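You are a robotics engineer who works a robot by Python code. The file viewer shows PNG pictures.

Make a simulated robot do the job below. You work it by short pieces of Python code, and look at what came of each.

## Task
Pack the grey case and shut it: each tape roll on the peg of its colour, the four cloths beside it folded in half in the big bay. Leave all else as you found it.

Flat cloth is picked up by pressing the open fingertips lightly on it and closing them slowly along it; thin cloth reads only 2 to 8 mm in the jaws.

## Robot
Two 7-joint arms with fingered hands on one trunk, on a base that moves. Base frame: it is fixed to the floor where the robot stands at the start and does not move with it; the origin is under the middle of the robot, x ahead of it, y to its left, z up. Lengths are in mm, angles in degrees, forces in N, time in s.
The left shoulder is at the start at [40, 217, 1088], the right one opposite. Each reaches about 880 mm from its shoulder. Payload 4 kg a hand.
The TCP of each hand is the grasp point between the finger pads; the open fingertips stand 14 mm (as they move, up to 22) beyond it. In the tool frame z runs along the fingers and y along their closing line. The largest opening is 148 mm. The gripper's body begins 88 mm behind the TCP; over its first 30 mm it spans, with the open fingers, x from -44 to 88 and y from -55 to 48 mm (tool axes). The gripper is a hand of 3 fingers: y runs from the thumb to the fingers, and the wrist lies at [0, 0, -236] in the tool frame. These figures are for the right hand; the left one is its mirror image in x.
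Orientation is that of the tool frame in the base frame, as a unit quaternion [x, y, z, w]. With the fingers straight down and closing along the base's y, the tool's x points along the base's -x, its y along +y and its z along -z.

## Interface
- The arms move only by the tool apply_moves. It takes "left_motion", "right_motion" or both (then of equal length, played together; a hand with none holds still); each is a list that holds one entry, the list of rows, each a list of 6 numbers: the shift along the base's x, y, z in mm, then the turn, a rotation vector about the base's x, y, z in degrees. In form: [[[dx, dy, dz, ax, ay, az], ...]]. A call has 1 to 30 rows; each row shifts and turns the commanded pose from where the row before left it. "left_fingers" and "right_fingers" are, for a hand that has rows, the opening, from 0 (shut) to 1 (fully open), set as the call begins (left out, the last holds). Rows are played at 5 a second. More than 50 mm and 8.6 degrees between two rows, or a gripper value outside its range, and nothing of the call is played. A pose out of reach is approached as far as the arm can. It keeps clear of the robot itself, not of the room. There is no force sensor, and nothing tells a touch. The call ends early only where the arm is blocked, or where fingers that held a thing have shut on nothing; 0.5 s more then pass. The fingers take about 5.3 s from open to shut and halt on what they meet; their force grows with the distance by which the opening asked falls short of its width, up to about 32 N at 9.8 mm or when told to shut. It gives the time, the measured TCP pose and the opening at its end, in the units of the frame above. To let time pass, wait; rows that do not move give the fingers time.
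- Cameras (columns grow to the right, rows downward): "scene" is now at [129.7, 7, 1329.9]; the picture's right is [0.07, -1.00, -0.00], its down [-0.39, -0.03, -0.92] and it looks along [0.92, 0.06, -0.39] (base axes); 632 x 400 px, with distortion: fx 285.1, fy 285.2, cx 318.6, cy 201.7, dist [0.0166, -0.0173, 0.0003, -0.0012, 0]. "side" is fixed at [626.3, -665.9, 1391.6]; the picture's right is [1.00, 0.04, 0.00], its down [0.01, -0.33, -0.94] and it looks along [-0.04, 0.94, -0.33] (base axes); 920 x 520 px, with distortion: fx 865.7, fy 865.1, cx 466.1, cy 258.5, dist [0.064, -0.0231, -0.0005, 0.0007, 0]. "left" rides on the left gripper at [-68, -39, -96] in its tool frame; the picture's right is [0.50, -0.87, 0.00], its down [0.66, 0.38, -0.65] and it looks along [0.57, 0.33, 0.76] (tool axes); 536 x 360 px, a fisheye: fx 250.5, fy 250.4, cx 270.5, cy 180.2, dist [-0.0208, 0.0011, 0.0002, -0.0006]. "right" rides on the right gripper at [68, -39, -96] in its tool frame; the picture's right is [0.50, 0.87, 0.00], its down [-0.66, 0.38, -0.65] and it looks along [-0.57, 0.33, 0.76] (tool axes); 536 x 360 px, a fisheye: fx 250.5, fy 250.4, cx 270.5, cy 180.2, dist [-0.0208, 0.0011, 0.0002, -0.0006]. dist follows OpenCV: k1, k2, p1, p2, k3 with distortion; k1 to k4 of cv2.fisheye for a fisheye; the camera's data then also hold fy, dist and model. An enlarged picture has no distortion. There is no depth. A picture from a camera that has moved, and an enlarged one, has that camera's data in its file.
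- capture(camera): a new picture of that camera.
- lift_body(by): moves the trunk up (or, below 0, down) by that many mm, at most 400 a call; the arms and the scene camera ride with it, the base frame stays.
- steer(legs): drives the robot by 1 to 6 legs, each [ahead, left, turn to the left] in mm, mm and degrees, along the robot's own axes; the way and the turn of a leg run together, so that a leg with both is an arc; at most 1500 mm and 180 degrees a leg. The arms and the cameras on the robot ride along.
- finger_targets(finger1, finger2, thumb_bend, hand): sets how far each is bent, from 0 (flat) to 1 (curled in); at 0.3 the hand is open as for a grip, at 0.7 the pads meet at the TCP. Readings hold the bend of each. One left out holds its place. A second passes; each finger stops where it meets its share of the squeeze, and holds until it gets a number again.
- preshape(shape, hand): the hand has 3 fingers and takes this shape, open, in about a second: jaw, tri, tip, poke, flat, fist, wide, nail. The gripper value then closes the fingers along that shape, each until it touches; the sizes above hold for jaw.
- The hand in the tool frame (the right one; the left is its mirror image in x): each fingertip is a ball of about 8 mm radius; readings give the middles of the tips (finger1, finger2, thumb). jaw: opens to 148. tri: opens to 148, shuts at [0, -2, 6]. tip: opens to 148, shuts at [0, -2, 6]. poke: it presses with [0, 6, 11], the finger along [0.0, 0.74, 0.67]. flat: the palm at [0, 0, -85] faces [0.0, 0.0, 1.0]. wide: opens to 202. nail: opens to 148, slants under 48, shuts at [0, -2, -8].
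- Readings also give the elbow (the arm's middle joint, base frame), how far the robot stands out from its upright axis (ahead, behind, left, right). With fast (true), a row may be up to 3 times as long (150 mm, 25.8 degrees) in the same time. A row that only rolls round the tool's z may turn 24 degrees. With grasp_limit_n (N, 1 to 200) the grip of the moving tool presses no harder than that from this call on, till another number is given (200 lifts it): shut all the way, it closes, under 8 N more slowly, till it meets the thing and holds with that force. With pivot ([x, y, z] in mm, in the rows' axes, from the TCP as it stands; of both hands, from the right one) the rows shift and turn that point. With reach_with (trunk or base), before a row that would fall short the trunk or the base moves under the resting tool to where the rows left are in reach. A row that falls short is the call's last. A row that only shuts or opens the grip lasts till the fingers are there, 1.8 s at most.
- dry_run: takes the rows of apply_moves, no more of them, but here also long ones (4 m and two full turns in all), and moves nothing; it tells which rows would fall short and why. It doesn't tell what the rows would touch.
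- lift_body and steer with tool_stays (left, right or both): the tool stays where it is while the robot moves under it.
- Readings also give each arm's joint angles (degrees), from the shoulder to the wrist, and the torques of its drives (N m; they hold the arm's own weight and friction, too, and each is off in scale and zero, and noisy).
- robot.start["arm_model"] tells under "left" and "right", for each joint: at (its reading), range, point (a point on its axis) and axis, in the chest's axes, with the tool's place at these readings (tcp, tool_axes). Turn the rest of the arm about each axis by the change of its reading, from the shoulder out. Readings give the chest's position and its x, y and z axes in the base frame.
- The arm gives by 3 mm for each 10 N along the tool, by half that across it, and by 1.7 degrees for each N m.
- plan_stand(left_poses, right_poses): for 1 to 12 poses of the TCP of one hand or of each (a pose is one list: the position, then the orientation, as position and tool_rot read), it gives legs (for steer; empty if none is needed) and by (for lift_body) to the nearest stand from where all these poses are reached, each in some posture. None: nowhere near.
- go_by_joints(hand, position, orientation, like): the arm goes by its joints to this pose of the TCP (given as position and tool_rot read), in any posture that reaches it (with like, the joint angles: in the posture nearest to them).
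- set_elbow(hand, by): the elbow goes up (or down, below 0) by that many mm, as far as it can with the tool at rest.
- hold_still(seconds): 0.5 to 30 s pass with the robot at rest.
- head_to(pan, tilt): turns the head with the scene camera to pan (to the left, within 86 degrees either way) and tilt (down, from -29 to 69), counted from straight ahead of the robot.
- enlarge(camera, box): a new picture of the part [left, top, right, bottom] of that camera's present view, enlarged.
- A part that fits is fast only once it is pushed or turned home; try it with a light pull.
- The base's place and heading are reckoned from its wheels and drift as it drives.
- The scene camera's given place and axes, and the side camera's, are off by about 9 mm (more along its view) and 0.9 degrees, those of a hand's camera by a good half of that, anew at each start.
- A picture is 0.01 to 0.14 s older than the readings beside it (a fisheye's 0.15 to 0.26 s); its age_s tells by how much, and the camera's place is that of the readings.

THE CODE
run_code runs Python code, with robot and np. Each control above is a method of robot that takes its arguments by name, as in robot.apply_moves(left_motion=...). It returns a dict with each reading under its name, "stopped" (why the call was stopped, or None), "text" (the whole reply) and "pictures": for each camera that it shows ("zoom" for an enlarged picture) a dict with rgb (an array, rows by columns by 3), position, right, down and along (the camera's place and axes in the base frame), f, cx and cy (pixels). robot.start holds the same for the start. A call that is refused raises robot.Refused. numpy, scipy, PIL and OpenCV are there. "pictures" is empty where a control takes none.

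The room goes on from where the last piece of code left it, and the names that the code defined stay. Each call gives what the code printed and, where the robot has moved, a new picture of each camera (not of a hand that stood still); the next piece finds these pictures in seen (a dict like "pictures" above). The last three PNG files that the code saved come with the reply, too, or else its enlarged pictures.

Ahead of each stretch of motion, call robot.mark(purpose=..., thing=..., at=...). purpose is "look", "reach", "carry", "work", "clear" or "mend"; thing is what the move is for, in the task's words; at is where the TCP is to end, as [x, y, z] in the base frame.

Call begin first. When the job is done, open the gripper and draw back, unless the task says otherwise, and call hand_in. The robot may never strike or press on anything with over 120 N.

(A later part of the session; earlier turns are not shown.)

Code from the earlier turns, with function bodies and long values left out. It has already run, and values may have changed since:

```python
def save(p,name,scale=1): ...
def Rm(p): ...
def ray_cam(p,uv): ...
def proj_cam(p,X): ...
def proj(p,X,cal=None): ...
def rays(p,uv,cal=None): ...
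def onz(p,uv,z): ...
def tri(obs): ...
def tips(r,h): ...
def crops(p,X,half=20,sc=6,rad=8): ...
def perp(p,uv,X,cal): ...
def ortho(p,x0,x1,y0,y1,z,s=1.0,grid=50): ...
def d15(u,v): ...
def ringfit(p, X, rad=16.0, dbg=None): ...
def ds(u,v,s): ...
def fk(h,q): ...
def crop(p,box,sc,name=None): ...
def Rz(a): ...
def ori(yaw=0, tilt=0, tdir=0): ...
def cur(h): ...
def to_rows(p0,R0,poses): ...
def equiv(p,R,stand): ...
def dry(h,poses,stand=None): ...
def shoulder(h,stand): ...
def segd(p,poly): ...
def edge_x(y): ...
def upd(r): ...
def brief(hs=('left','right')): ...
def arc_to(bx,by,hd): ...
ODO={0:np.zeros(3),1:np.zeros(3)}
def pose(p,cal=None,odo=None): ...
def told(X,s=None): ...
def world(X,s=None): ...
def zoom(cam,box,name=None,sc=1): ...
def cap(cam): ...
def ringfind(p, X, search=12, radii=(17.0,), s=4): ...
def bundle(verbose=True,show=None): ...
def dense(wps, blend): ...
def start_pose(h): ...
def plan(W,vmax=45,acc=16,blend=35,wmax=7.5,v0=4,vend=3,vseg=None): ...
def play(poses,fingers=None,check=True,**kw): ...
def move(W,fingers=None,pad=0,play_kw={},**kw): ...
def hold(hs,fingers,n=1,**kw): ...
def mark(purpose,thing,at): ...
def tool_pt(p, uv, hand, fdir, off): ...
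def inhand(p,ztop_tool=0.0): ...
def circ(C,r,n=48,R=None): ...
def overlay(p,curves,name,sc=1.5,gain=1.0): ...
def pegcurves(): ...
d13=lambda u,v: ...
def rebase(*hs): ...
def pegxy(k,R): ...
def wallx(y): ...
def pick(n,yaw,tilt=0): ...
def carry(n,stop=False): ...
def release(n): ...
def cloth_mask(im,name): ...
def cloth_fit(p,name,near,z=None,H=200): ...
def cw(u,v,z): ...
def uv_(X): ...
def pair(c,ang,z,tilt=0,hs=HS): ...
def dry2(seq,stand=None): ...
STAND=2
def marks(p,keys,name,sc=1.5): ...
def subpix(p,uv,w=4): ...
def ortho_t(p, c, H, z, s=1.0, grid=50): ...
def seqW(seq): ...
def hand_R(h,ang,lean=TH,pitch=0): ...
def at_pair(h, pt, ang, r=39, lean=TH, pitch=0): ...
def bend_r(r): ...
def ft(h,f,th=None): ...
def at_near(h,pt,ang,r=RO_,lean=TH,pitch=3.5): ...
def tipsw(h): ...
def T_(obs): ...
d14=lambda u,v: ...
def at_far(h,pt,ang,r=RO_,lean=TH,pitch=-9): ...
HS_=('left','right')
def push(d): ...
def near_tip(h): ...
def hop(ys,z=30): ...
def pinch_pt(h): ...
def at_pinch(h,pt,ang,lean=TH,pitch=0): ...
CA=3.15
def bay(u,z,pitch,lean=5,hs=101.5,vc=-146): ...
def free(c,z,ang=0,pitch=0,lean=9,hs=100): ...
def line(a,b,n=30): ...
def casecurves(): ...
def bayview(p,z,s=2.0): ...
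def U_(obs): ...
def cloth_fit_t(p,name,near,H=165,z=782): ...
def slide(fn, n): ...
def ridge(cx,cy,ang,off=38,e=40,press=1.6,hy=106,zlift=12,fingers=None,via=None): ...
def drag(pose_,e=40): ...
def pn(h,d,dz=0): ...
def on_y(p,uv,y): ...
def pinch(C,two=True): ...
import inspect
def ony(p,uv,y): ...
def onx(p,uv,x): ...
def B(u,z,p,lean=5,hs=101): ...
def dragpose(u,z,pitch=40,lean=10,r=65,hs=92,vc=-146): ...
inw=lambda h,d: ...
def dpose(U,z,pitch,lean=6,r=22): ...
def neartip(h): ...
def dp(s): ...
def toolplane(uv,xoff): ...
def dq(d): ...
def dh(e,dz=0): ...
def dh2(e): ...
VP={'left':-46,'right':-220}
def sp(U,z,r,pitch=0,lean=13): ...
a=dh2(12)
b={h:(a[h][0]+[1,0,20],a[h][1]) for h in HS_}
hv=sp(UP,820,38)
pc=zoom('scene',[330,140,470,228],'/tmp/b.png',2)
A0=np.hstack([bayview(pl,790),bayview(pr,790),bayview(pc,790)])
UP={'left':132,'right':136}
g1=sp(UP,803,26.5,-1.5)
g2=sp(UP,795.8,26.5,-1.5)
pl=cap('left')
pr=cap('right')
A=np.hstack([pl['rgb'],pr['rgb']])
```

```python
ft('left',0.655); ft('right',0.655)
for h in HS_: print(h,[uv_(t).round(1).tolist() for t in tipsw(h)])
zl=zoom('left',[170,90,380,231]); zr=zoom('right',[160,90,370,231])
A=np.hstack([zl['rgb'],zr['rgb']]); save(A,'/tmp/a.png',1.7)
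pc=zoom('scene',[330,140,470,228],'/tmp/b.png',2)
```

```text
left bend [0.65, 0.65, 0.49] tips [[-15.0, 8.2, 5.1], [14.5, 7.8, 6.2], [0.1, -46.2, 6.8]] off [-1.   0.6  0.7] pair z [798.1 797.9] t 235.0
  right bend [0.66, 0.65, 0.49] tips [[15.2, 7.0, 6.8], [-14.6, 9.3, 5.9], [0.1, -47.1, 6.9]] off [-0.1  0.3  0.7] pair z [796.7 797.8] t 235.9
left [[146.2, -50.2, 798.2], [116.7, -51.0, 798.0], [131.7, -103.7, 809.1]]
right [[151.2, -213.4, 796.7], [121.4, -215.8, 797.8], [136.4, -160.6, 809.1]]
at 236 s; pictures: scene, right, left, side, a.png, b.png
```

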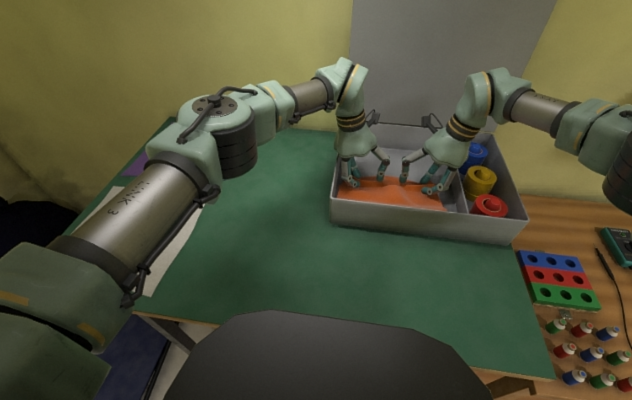

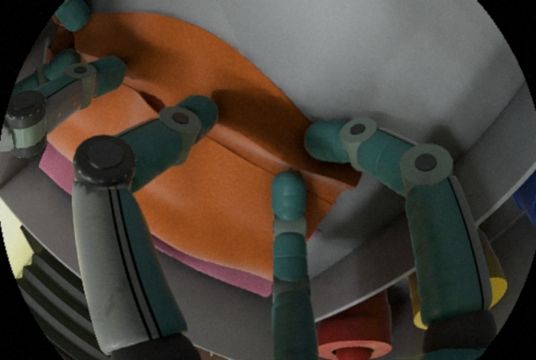

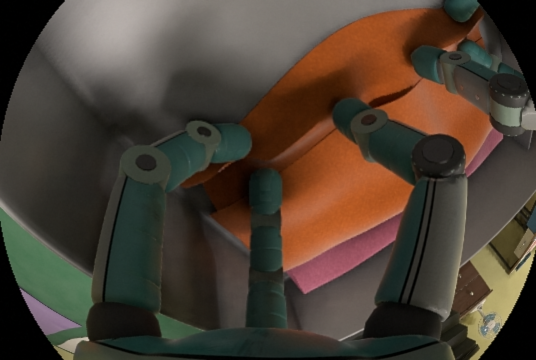

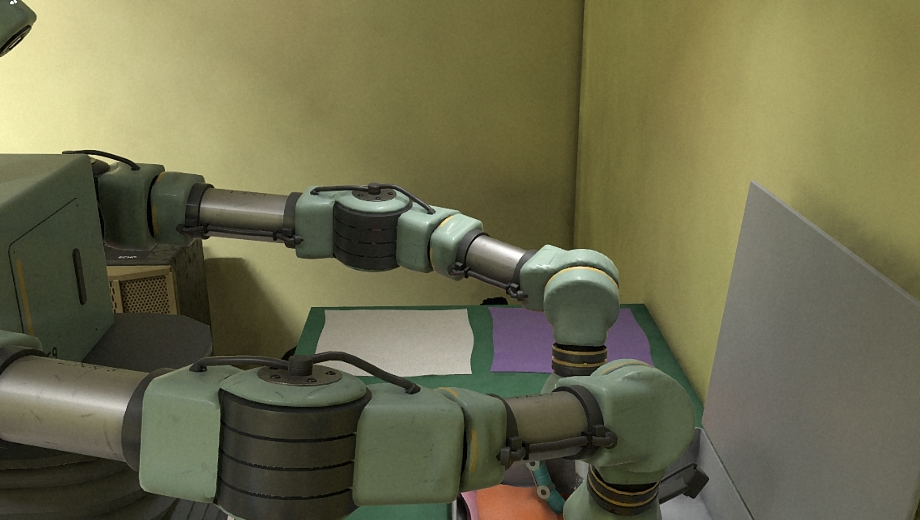

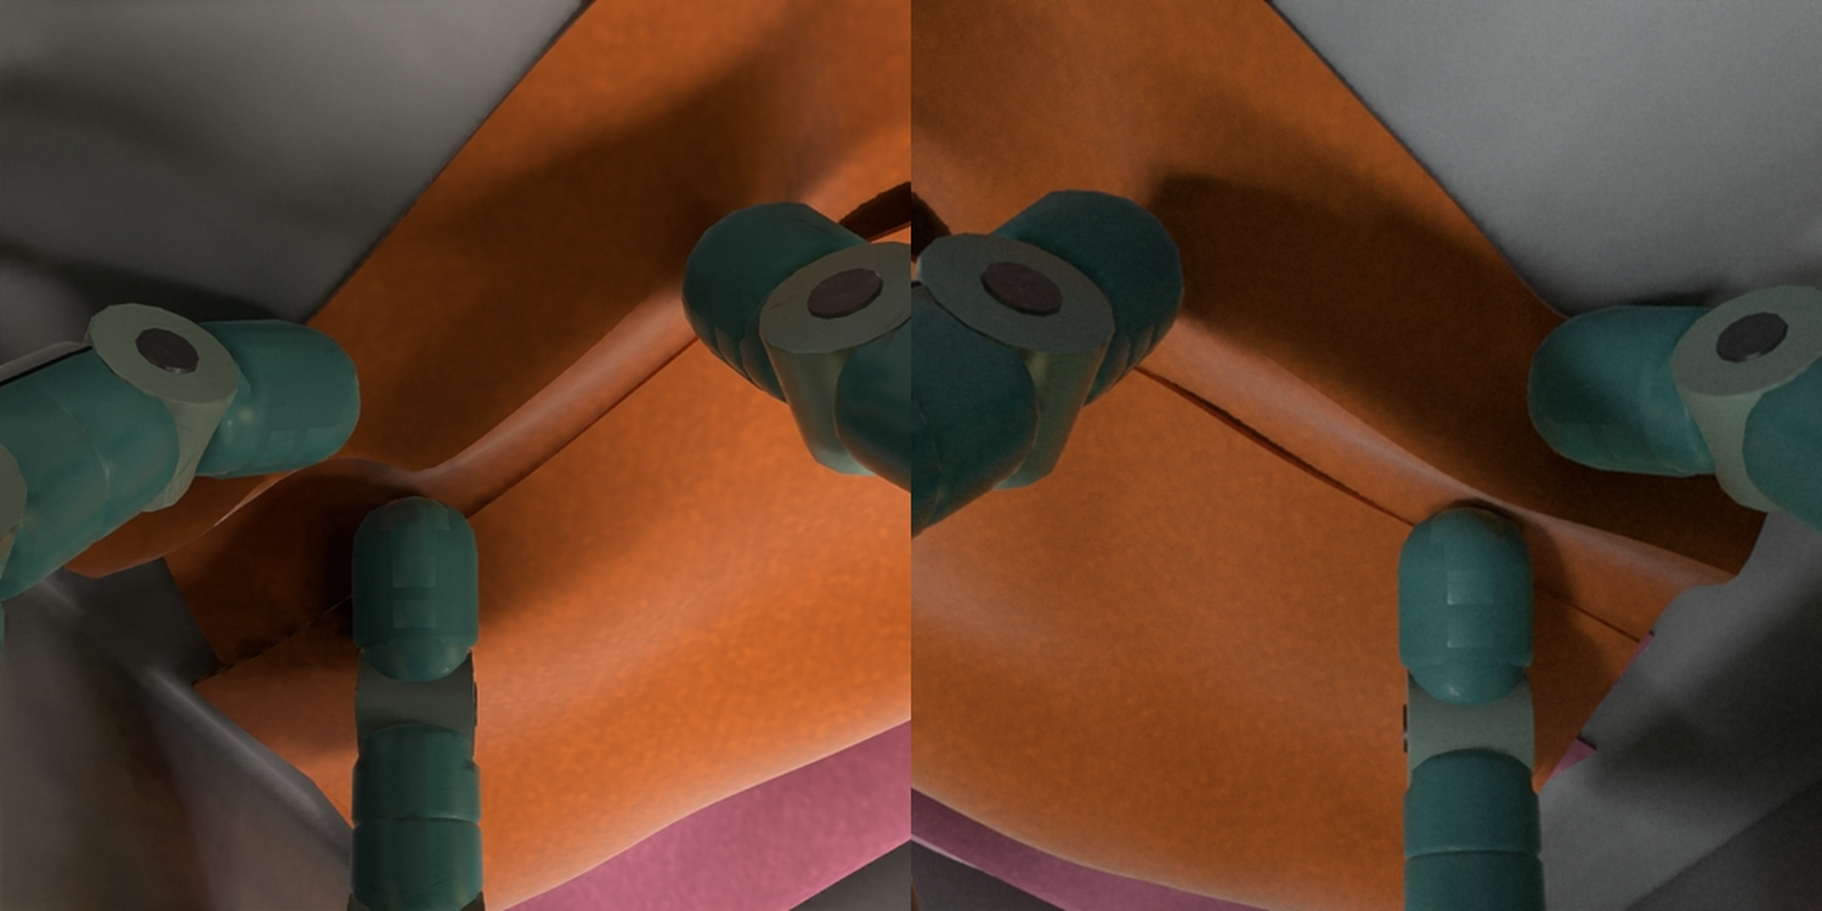

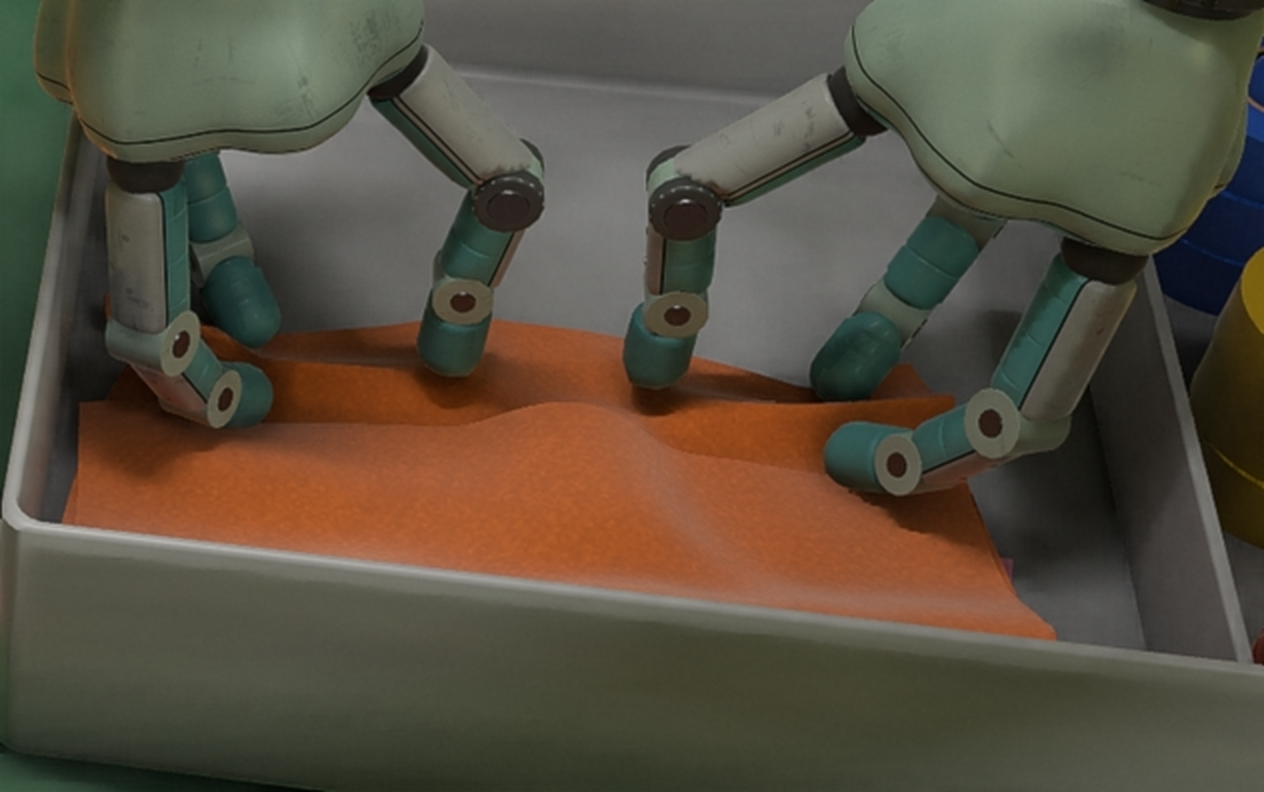

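```python
play({h:[(start_pose(h)[0]-inw(h,7)+[0,0,-1.3],start_pose(h)[1])] for h in HS_})
ft('left',0.715); ft('right',0.715)
for h in HS_: print(h,[uv_(t).round(1).tolist() for t in tipsw(h)])
zl=zoom('left',[170,90,380,231]); zr=zoom('right',[160,90,370,231])
A=np.hstack([zl['rgb'],zr['rgb']]); save(A,'/tmp/a.png',1.7)
pc=zoom('scene',[330,140,470,228],'/tmp/b.png',2)
```

```text
left: 1 rows, at [714.7 153.2 804.9], off [-0.6  0.2  1.6], 0.3 deg, w 40.7, t 236.7
 right: 1 rows, at [728.1 -10.8 804.8], off [-0.3  0.6  1.5], 0.2 deg, w 40.1, t 236.7
  left bend [0.7, 0.7, 0.49] tips [[-8.3, 3.6, 5.3], [8.4, 2.5, 5.4], [0.1, -46.2, 6.8]] off [-0.6  0.6  0.8] pair z [797.9 798.5] t 237.6
  right bend [0.7, 0.7, 0.49] tips [[7.8, 3.1, 4.9], [-8.8, 3.7, 4.0], [0.1, -47.1, 6.9]] off [-0.1  0.1  0.7] pair z [798.3 799.5] t 238.5
left [[139.8, -48.0, 797.9], [123.1, -49.1, 798.5], [131.8, -96.9, 807.9]]
right [[143.8, -217.2, 798.3], [127.3, -218.0, 799.5], [136.4, -167.9, 807.8]]
at 239 s; pictures: scene, right, left, side, a.png, b.png
```

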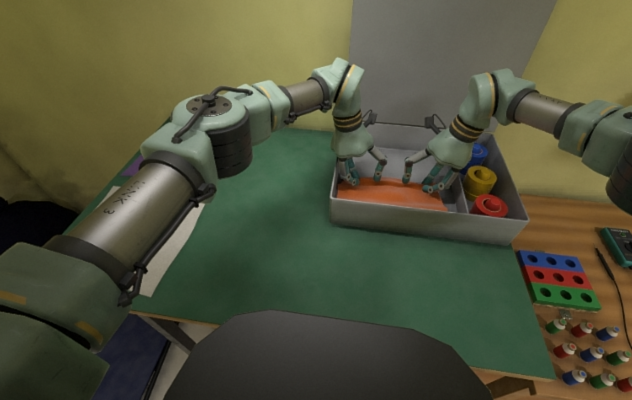

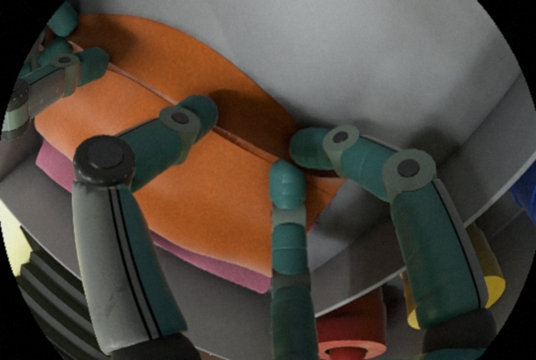

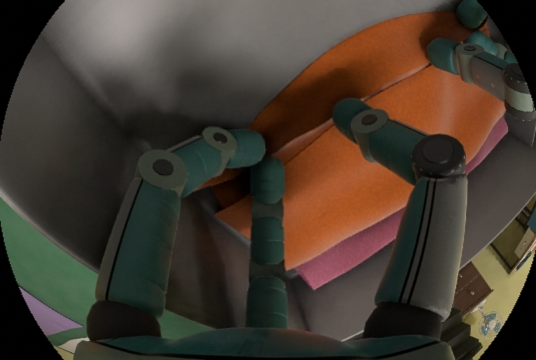

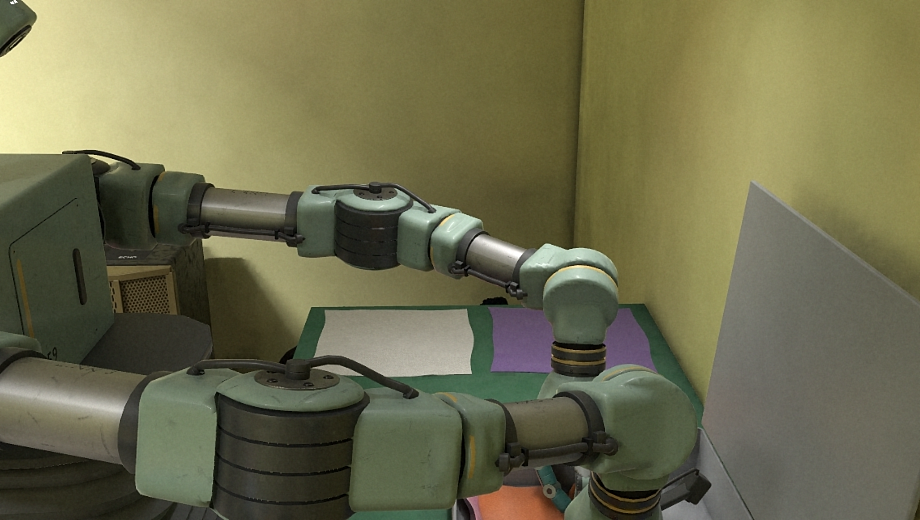

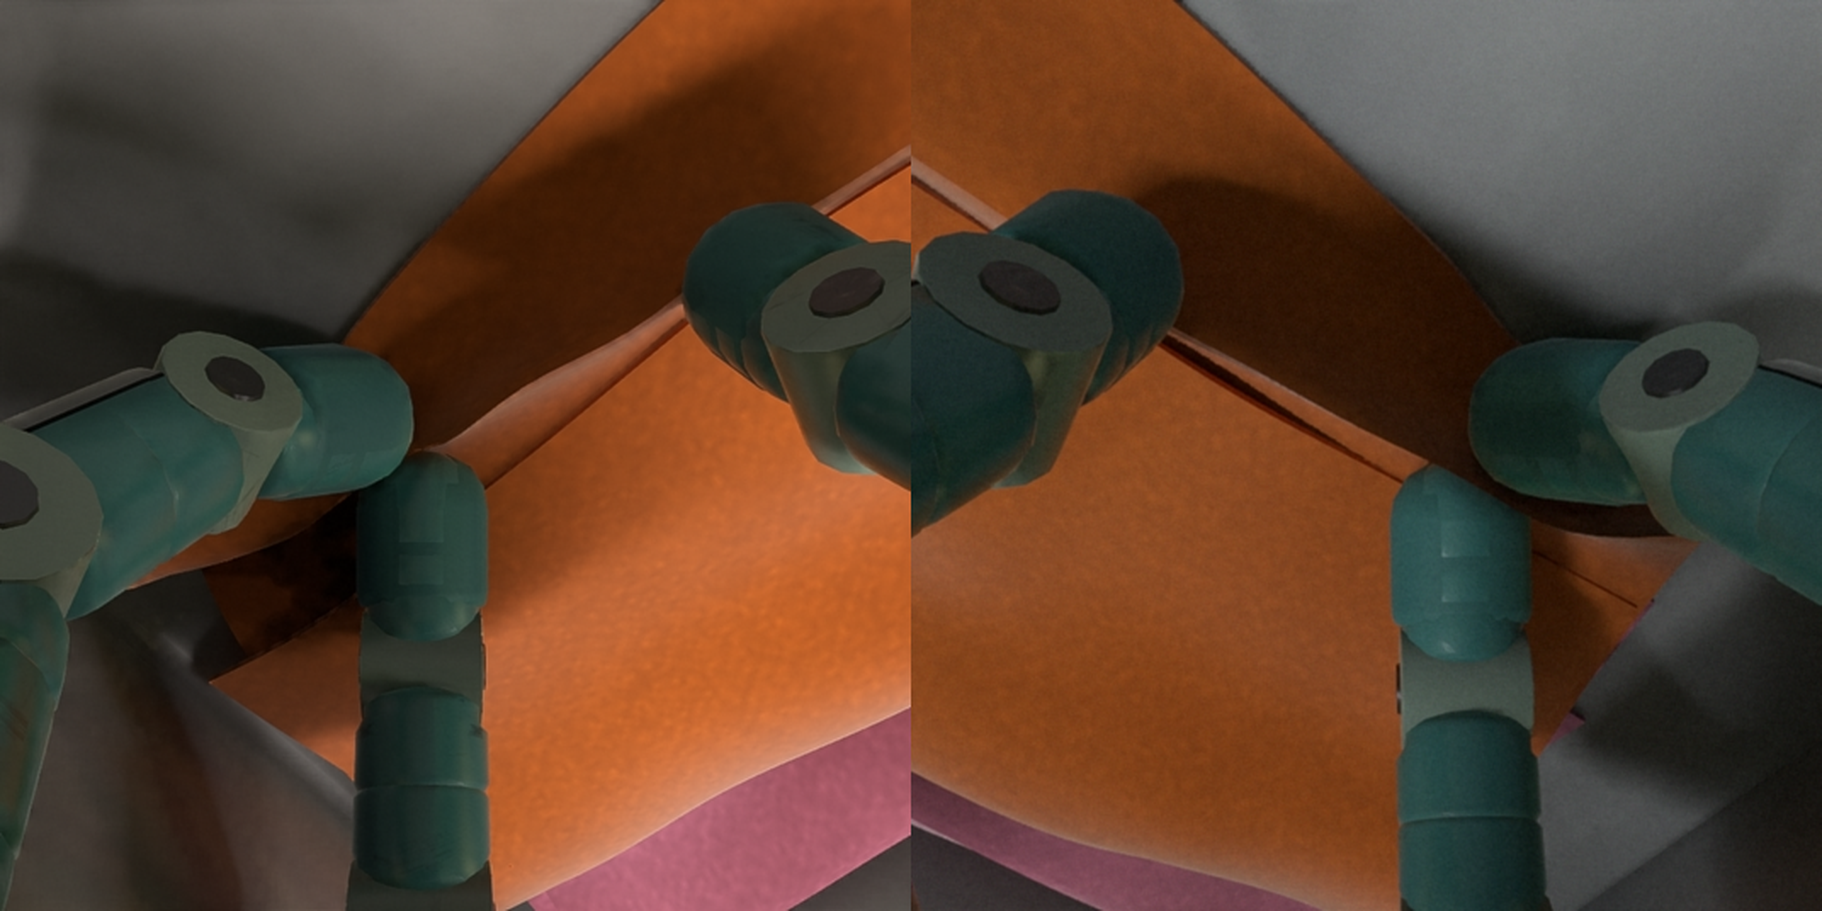

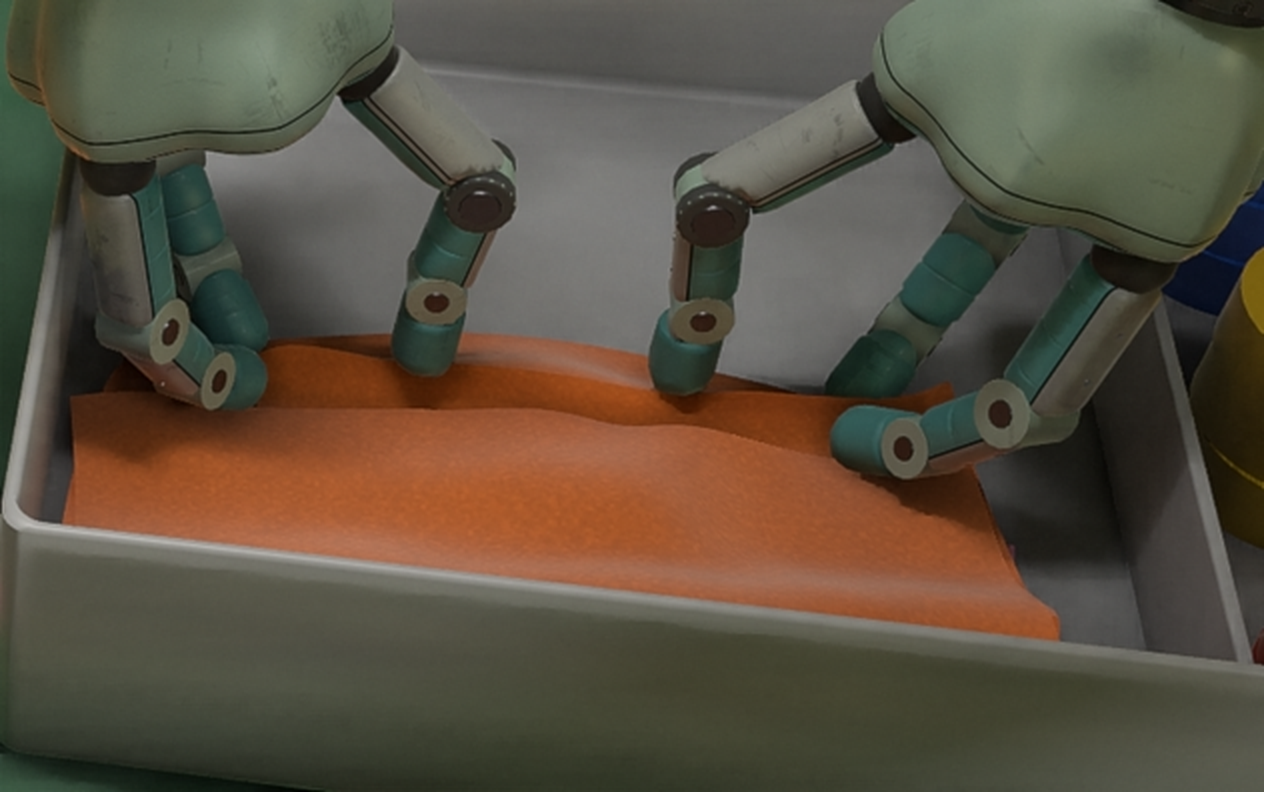

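```python
P0={h:uv_(pinch_pt(h)) for h in HS_}; print(P0)
hsO=(P0['left'][1]-P0['right'][1])/2; vcO=(P0['left'][1]+P0['right'][1])/2; print(hsO,vcO)
def B2(u,z,p,vc,lean=13,hs=None): return bay(u,z,p,lean,hs or hsO+1.5,vc)
seq=[B2(132,830,0,vcO-1),B2(118,900,3,vcO-9,12),B2(105,1040,10,vcO-15,9)]
print(dry2(seq))
mark('mend','orange cloth',seq[-1]['right'][0])
r=move(seqW(seq),vseg=[12,20,24],acc=6)
pc=zoom('scene',[300,40,540,230],'/tmp/b.png',2)
ps=zoom('side',[440,330,760,520],'/tmp/a.png',1.3)
```

```text
{'left': array([132.054, -48.013, 796.58 ]), 'right': array([ 136.054, -217.987,  796.58 ])}
84.98707690073657 -133.0
every row is in reach
 left: 15 rows, at [ 686.8  137.1 1046.7], off [-1.  -0.4  0.2], 0.2 deg, w 35.8, t 242.4
 right: 15 rows, at [ 696.5  -29.4 1046.4], off [-0.4 -0.2 -0.1], 0.1 deg, w 36.0, t 242.4
at 243 s; pictures: scene, right, left, side, b.png, a.png
```

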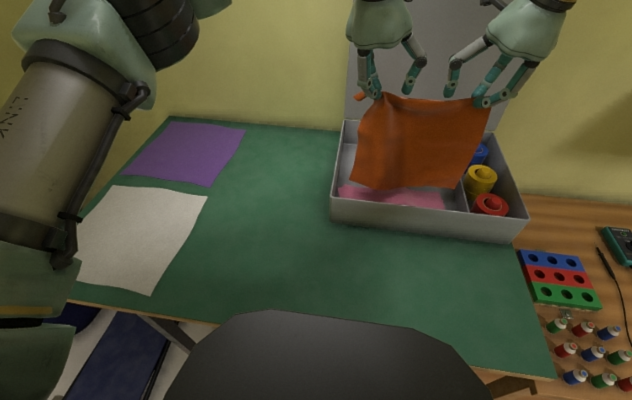

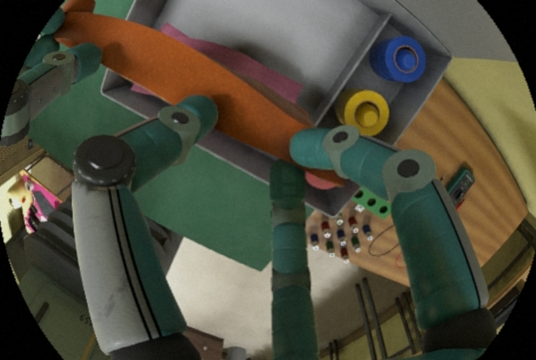

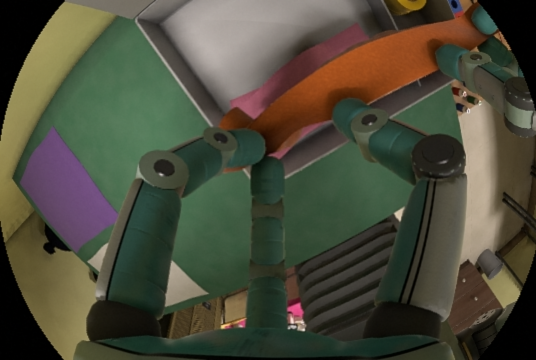

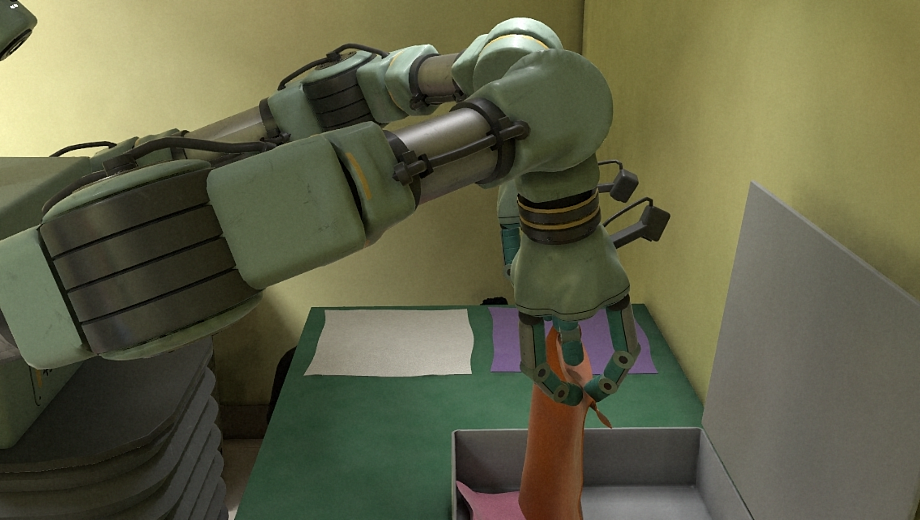

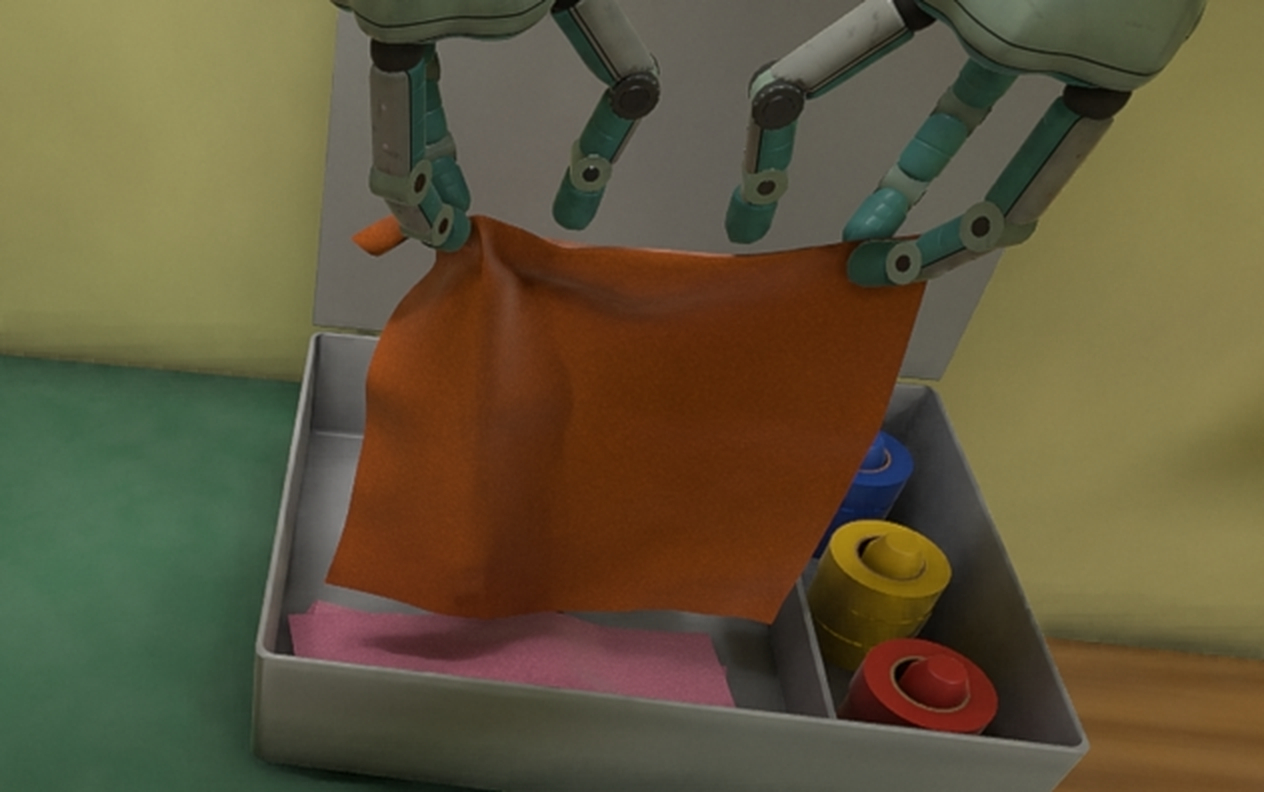

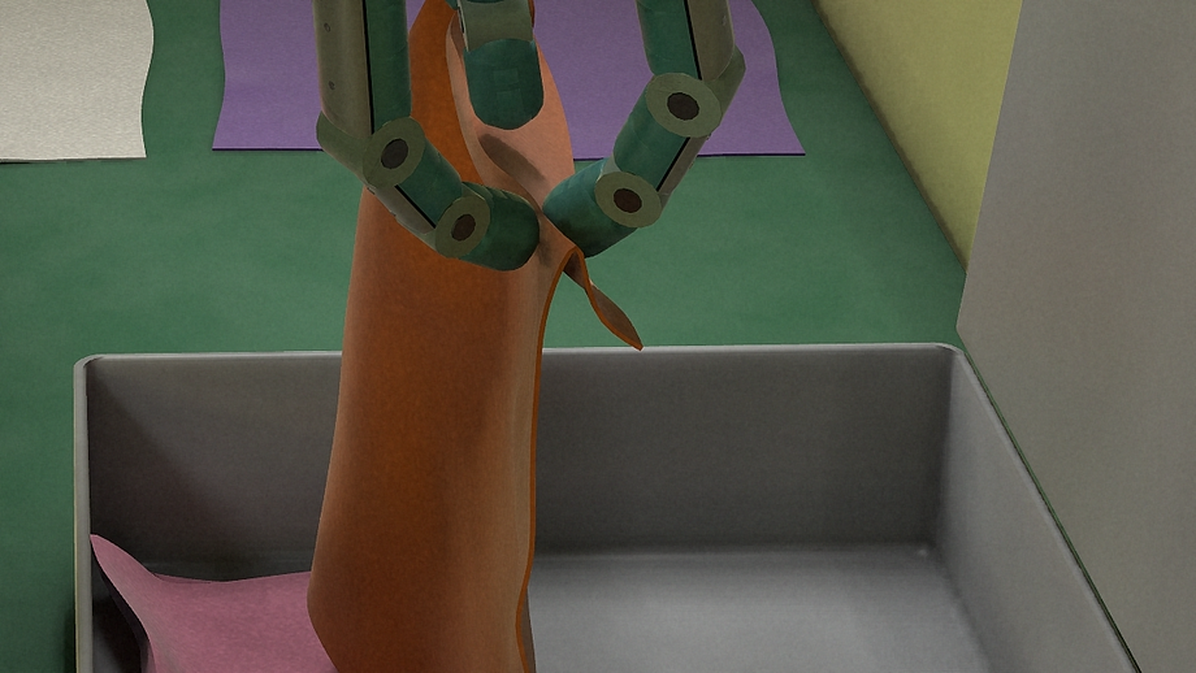

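```python
pl=cap('left'); pr=cap('right')
zl=zoom('left',[180,10,440,200]); zr=zoom('right',[20,0,360,200])
A=np.hstack([zl['rgb'],zr['rgb']]); save(A,'/tmp/a.png',1.7)
def onu(p,uv,u):
    o,d=rays(p,uv); o=uv_(told(o)); d=Rz(-CA-ODO[STAND][2]).apply(d[0]); return (o+d*(u-o[0])/d[0]).round(1)
for q in [(326,580),(470,619),(620,611),(774,624),(352,238),(380,256),(368,385),(926,282),(490,218),(650,250)]:
    print(q,[onu(pc,np.array(q)/2-0.25,u).tolist() for u in (95,110)])
print(pc['rgb'].shape)
zs=zoom('side',[500,300,640,440],'/tmp/c.png',1.3)
zc=zoom('scene',[340,70,440,135],'/tmp/b.png',1.6)
```

```text
(326, 580) [[95.0, -26.3, 827.2], [110.0, -26.1, 813.0]]
(470, 619) [[95.0, -109.0, 809.3], [110.0, -111.3, 794.5]]
(620, 611) [[95.0, -186.8, 828.0], [110.0, -191.5, 813.8]]
(774, 624) [[95.0, -266.8, 830.7], [110.0, -274.0, 816.7]]
(352, 238) [[95.0, -22.1, 1030.2], [110.0, -21.7, 1022.3]]
(380, 256) [[95.0, -35.0, 1023.0], [110.0, -35.0, 1014.8]]
(368, 385) [[95.0, -36.5, 956.9], [110.0, -36.6, 946.7]]
(926, 282) [[95.0, -258.0, 1030.9], [110.0, -264.9, 1023.0]]
(490, 218) [[95.0, -78.6, 1043.9], [110.0, -79.9, 1036.4]]
(650, 250) [[95.0, -146.1, 1035.4], [110.0, -149.6, 1027.6]]
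(396, 632, 3)
at 244 s; pictures: a.png, c.png, b.png
```

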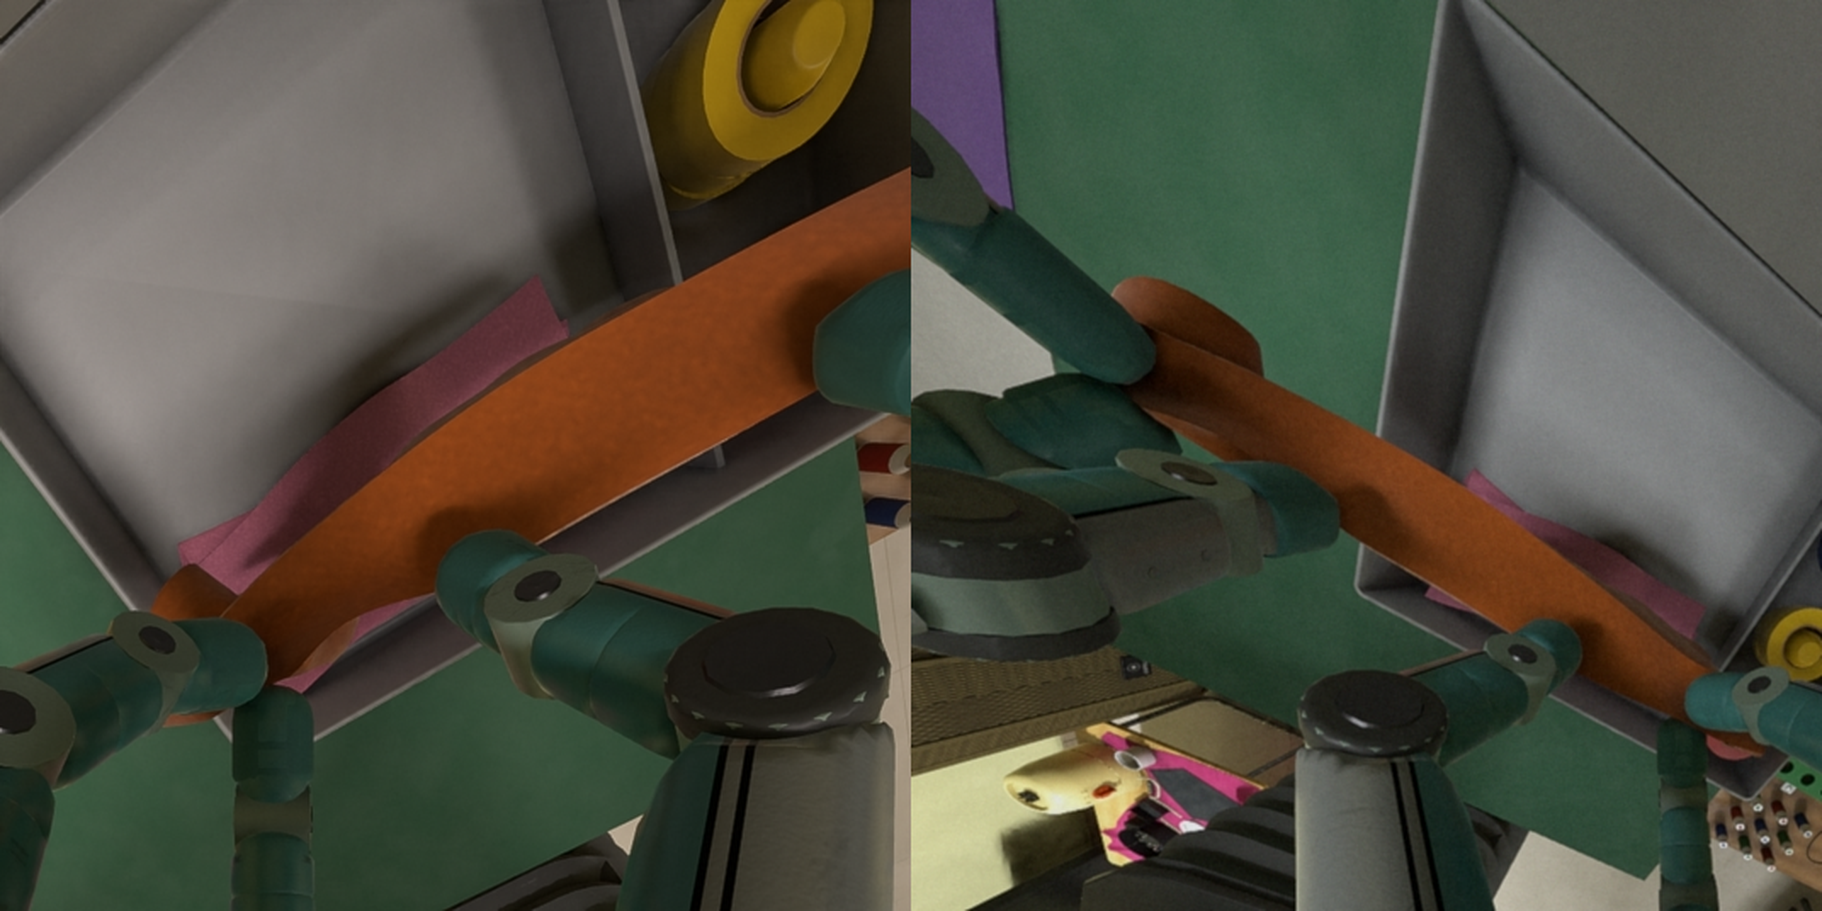

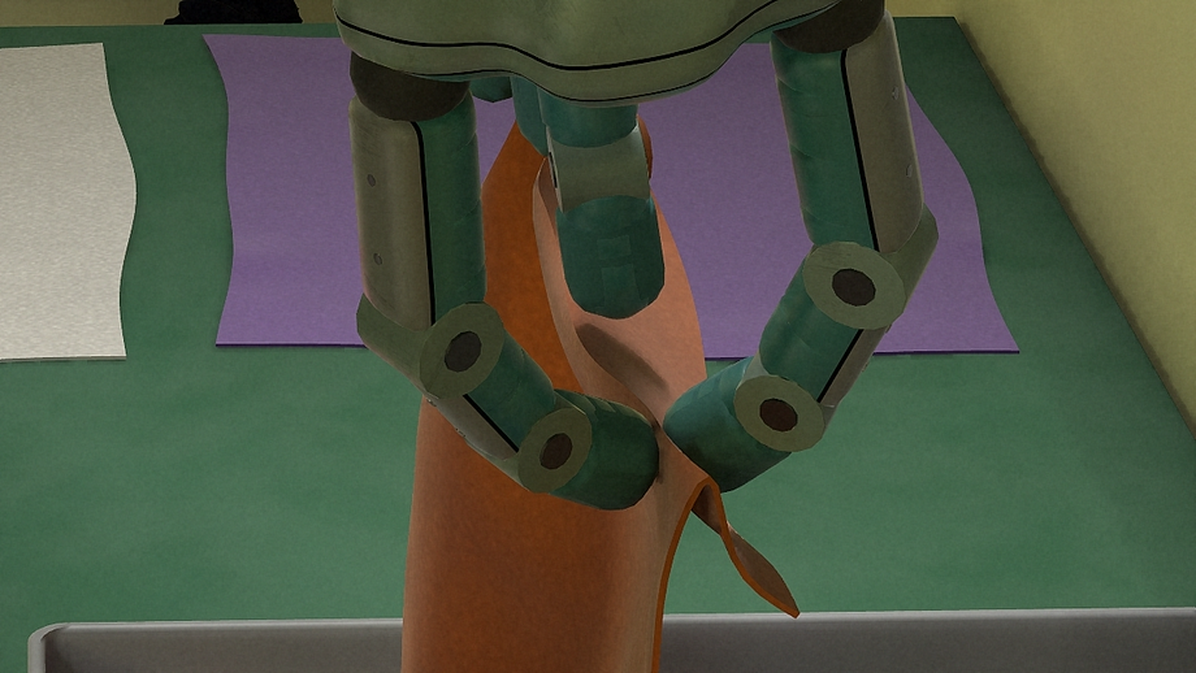

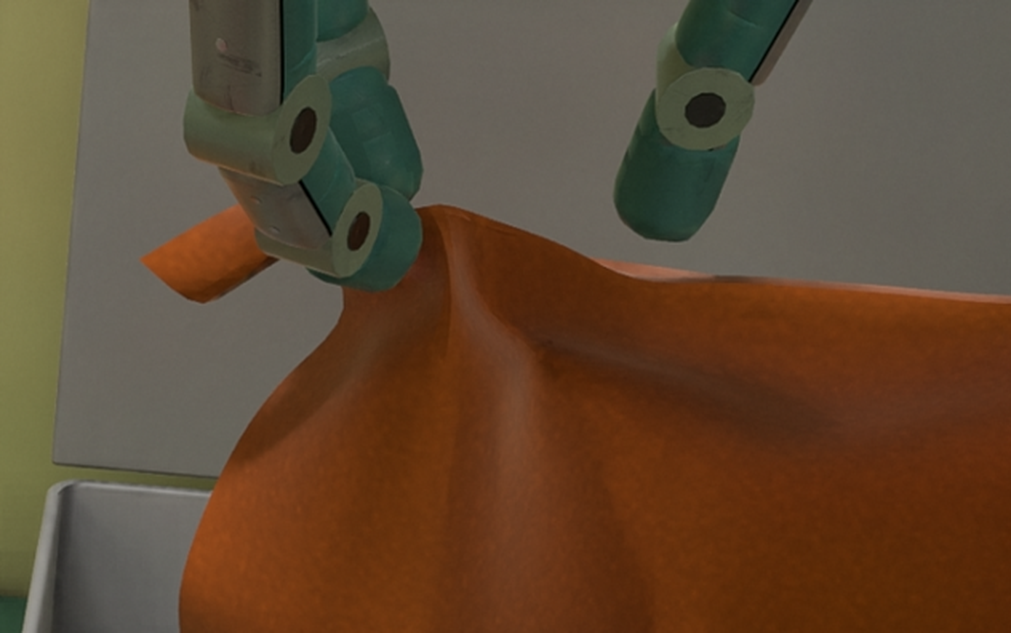

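```python
def C2(u,z,p,vc=-146,lean=7): return bay(u,z,p,lean,hsO+2.5,vc)
seq=[C2(190,1040,24),C2(256,1018,34)]
seq2=[C2(252,1006,34),C2(228,992,31),C2(175,940,24),C2(124,890,16)]
print(dry2(seq+seq2))
mark('mend','orange cloth',seq2[-1]['right'][0])
r=move(seqW(seq),vmax=24,acc=6,pad=2)
pc=zoom('scene',[300,40,540,230],'/tmp/b.png',2)
```

```text
every row is in reach
 left: 12 rows, at [ 835.8  148.7 1023.5], off [-0.1  0.3  0.2], 0.2 deg, w 35.8, t 247.4
 right: 12 rows, at [ 845.7  -19.9 1023. ], off [ 0.5 -0.1 -0.3], 0.3 deg, w 36.0, t 247.4
at 247 s; pictures: scene, right, left, side, b.png
```

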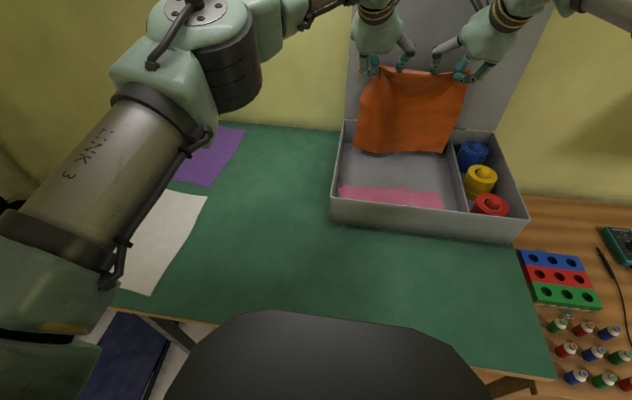

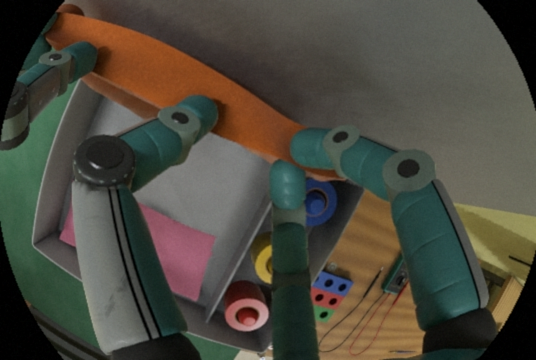

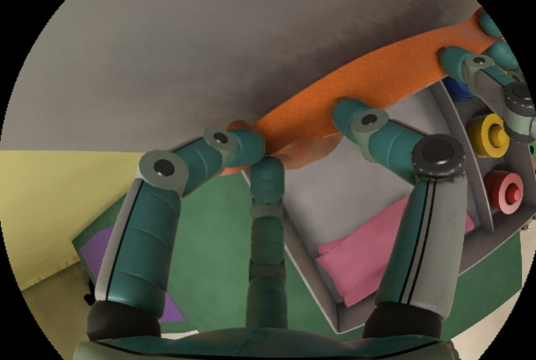

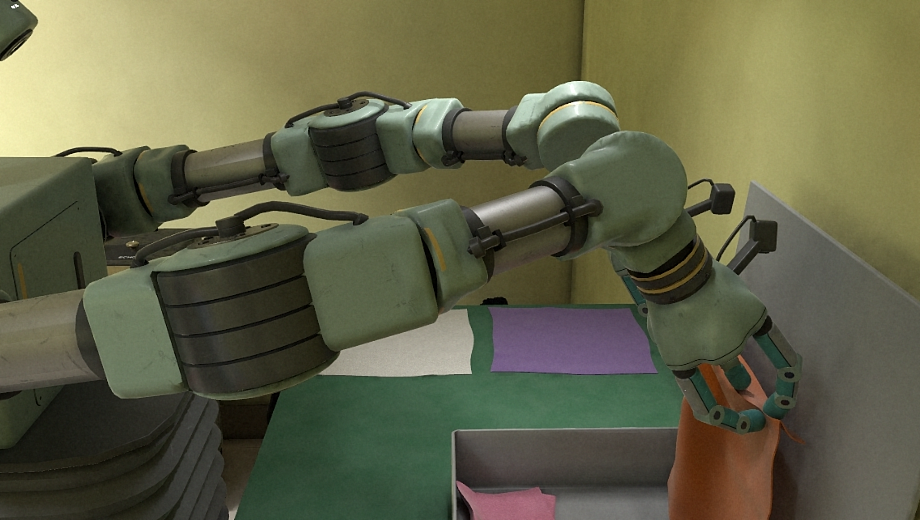

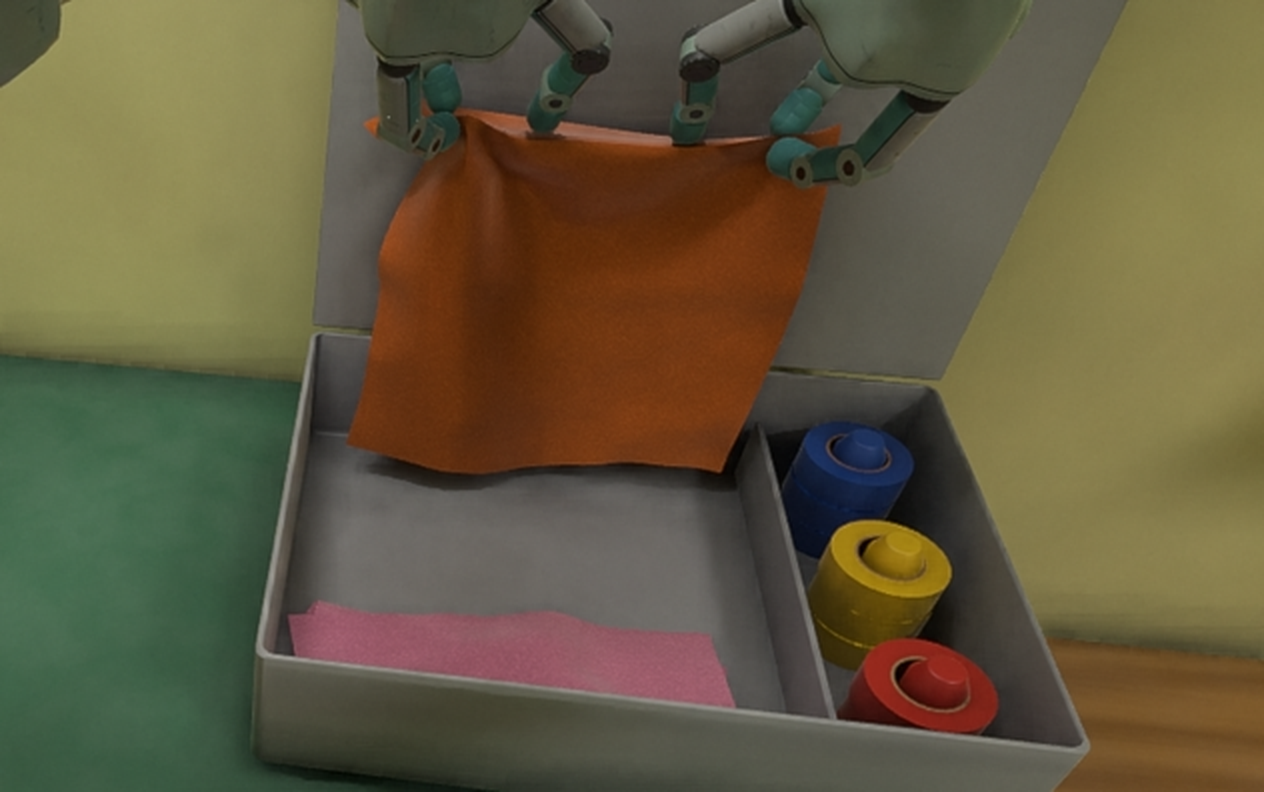

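```python
seq2=[C2(248,1005,33),C2(226,990,31),C2(175,940,26),C2(122,890,21)]
r=move(seqW(seq2),vmax=16,acc=5,blend=12)
pl=cap('left'); pr=cap('right'); pc=zoom('scene',[320,100,500,213],'/tmp/b.png',2)
A0=np.hstack([bayview(pl,789),bayview(pr,789),bayview(pc,789)]); save(A0,'/tmp/a.png',1.0)
```

```text
left: 14 rows, at [703.6 141.2 896.5], off [0.2 0.1 0.5], 0.1 deg, w 35.8, t 251.5
 right: 14 rows, at [712.2 -27.3 896.1], off [-0.5 -0.2  0.1], 0.3 deg, w 36.0, t 251.5
at 252 s; pictures: scene, right, left, side, b.png, a.png
```

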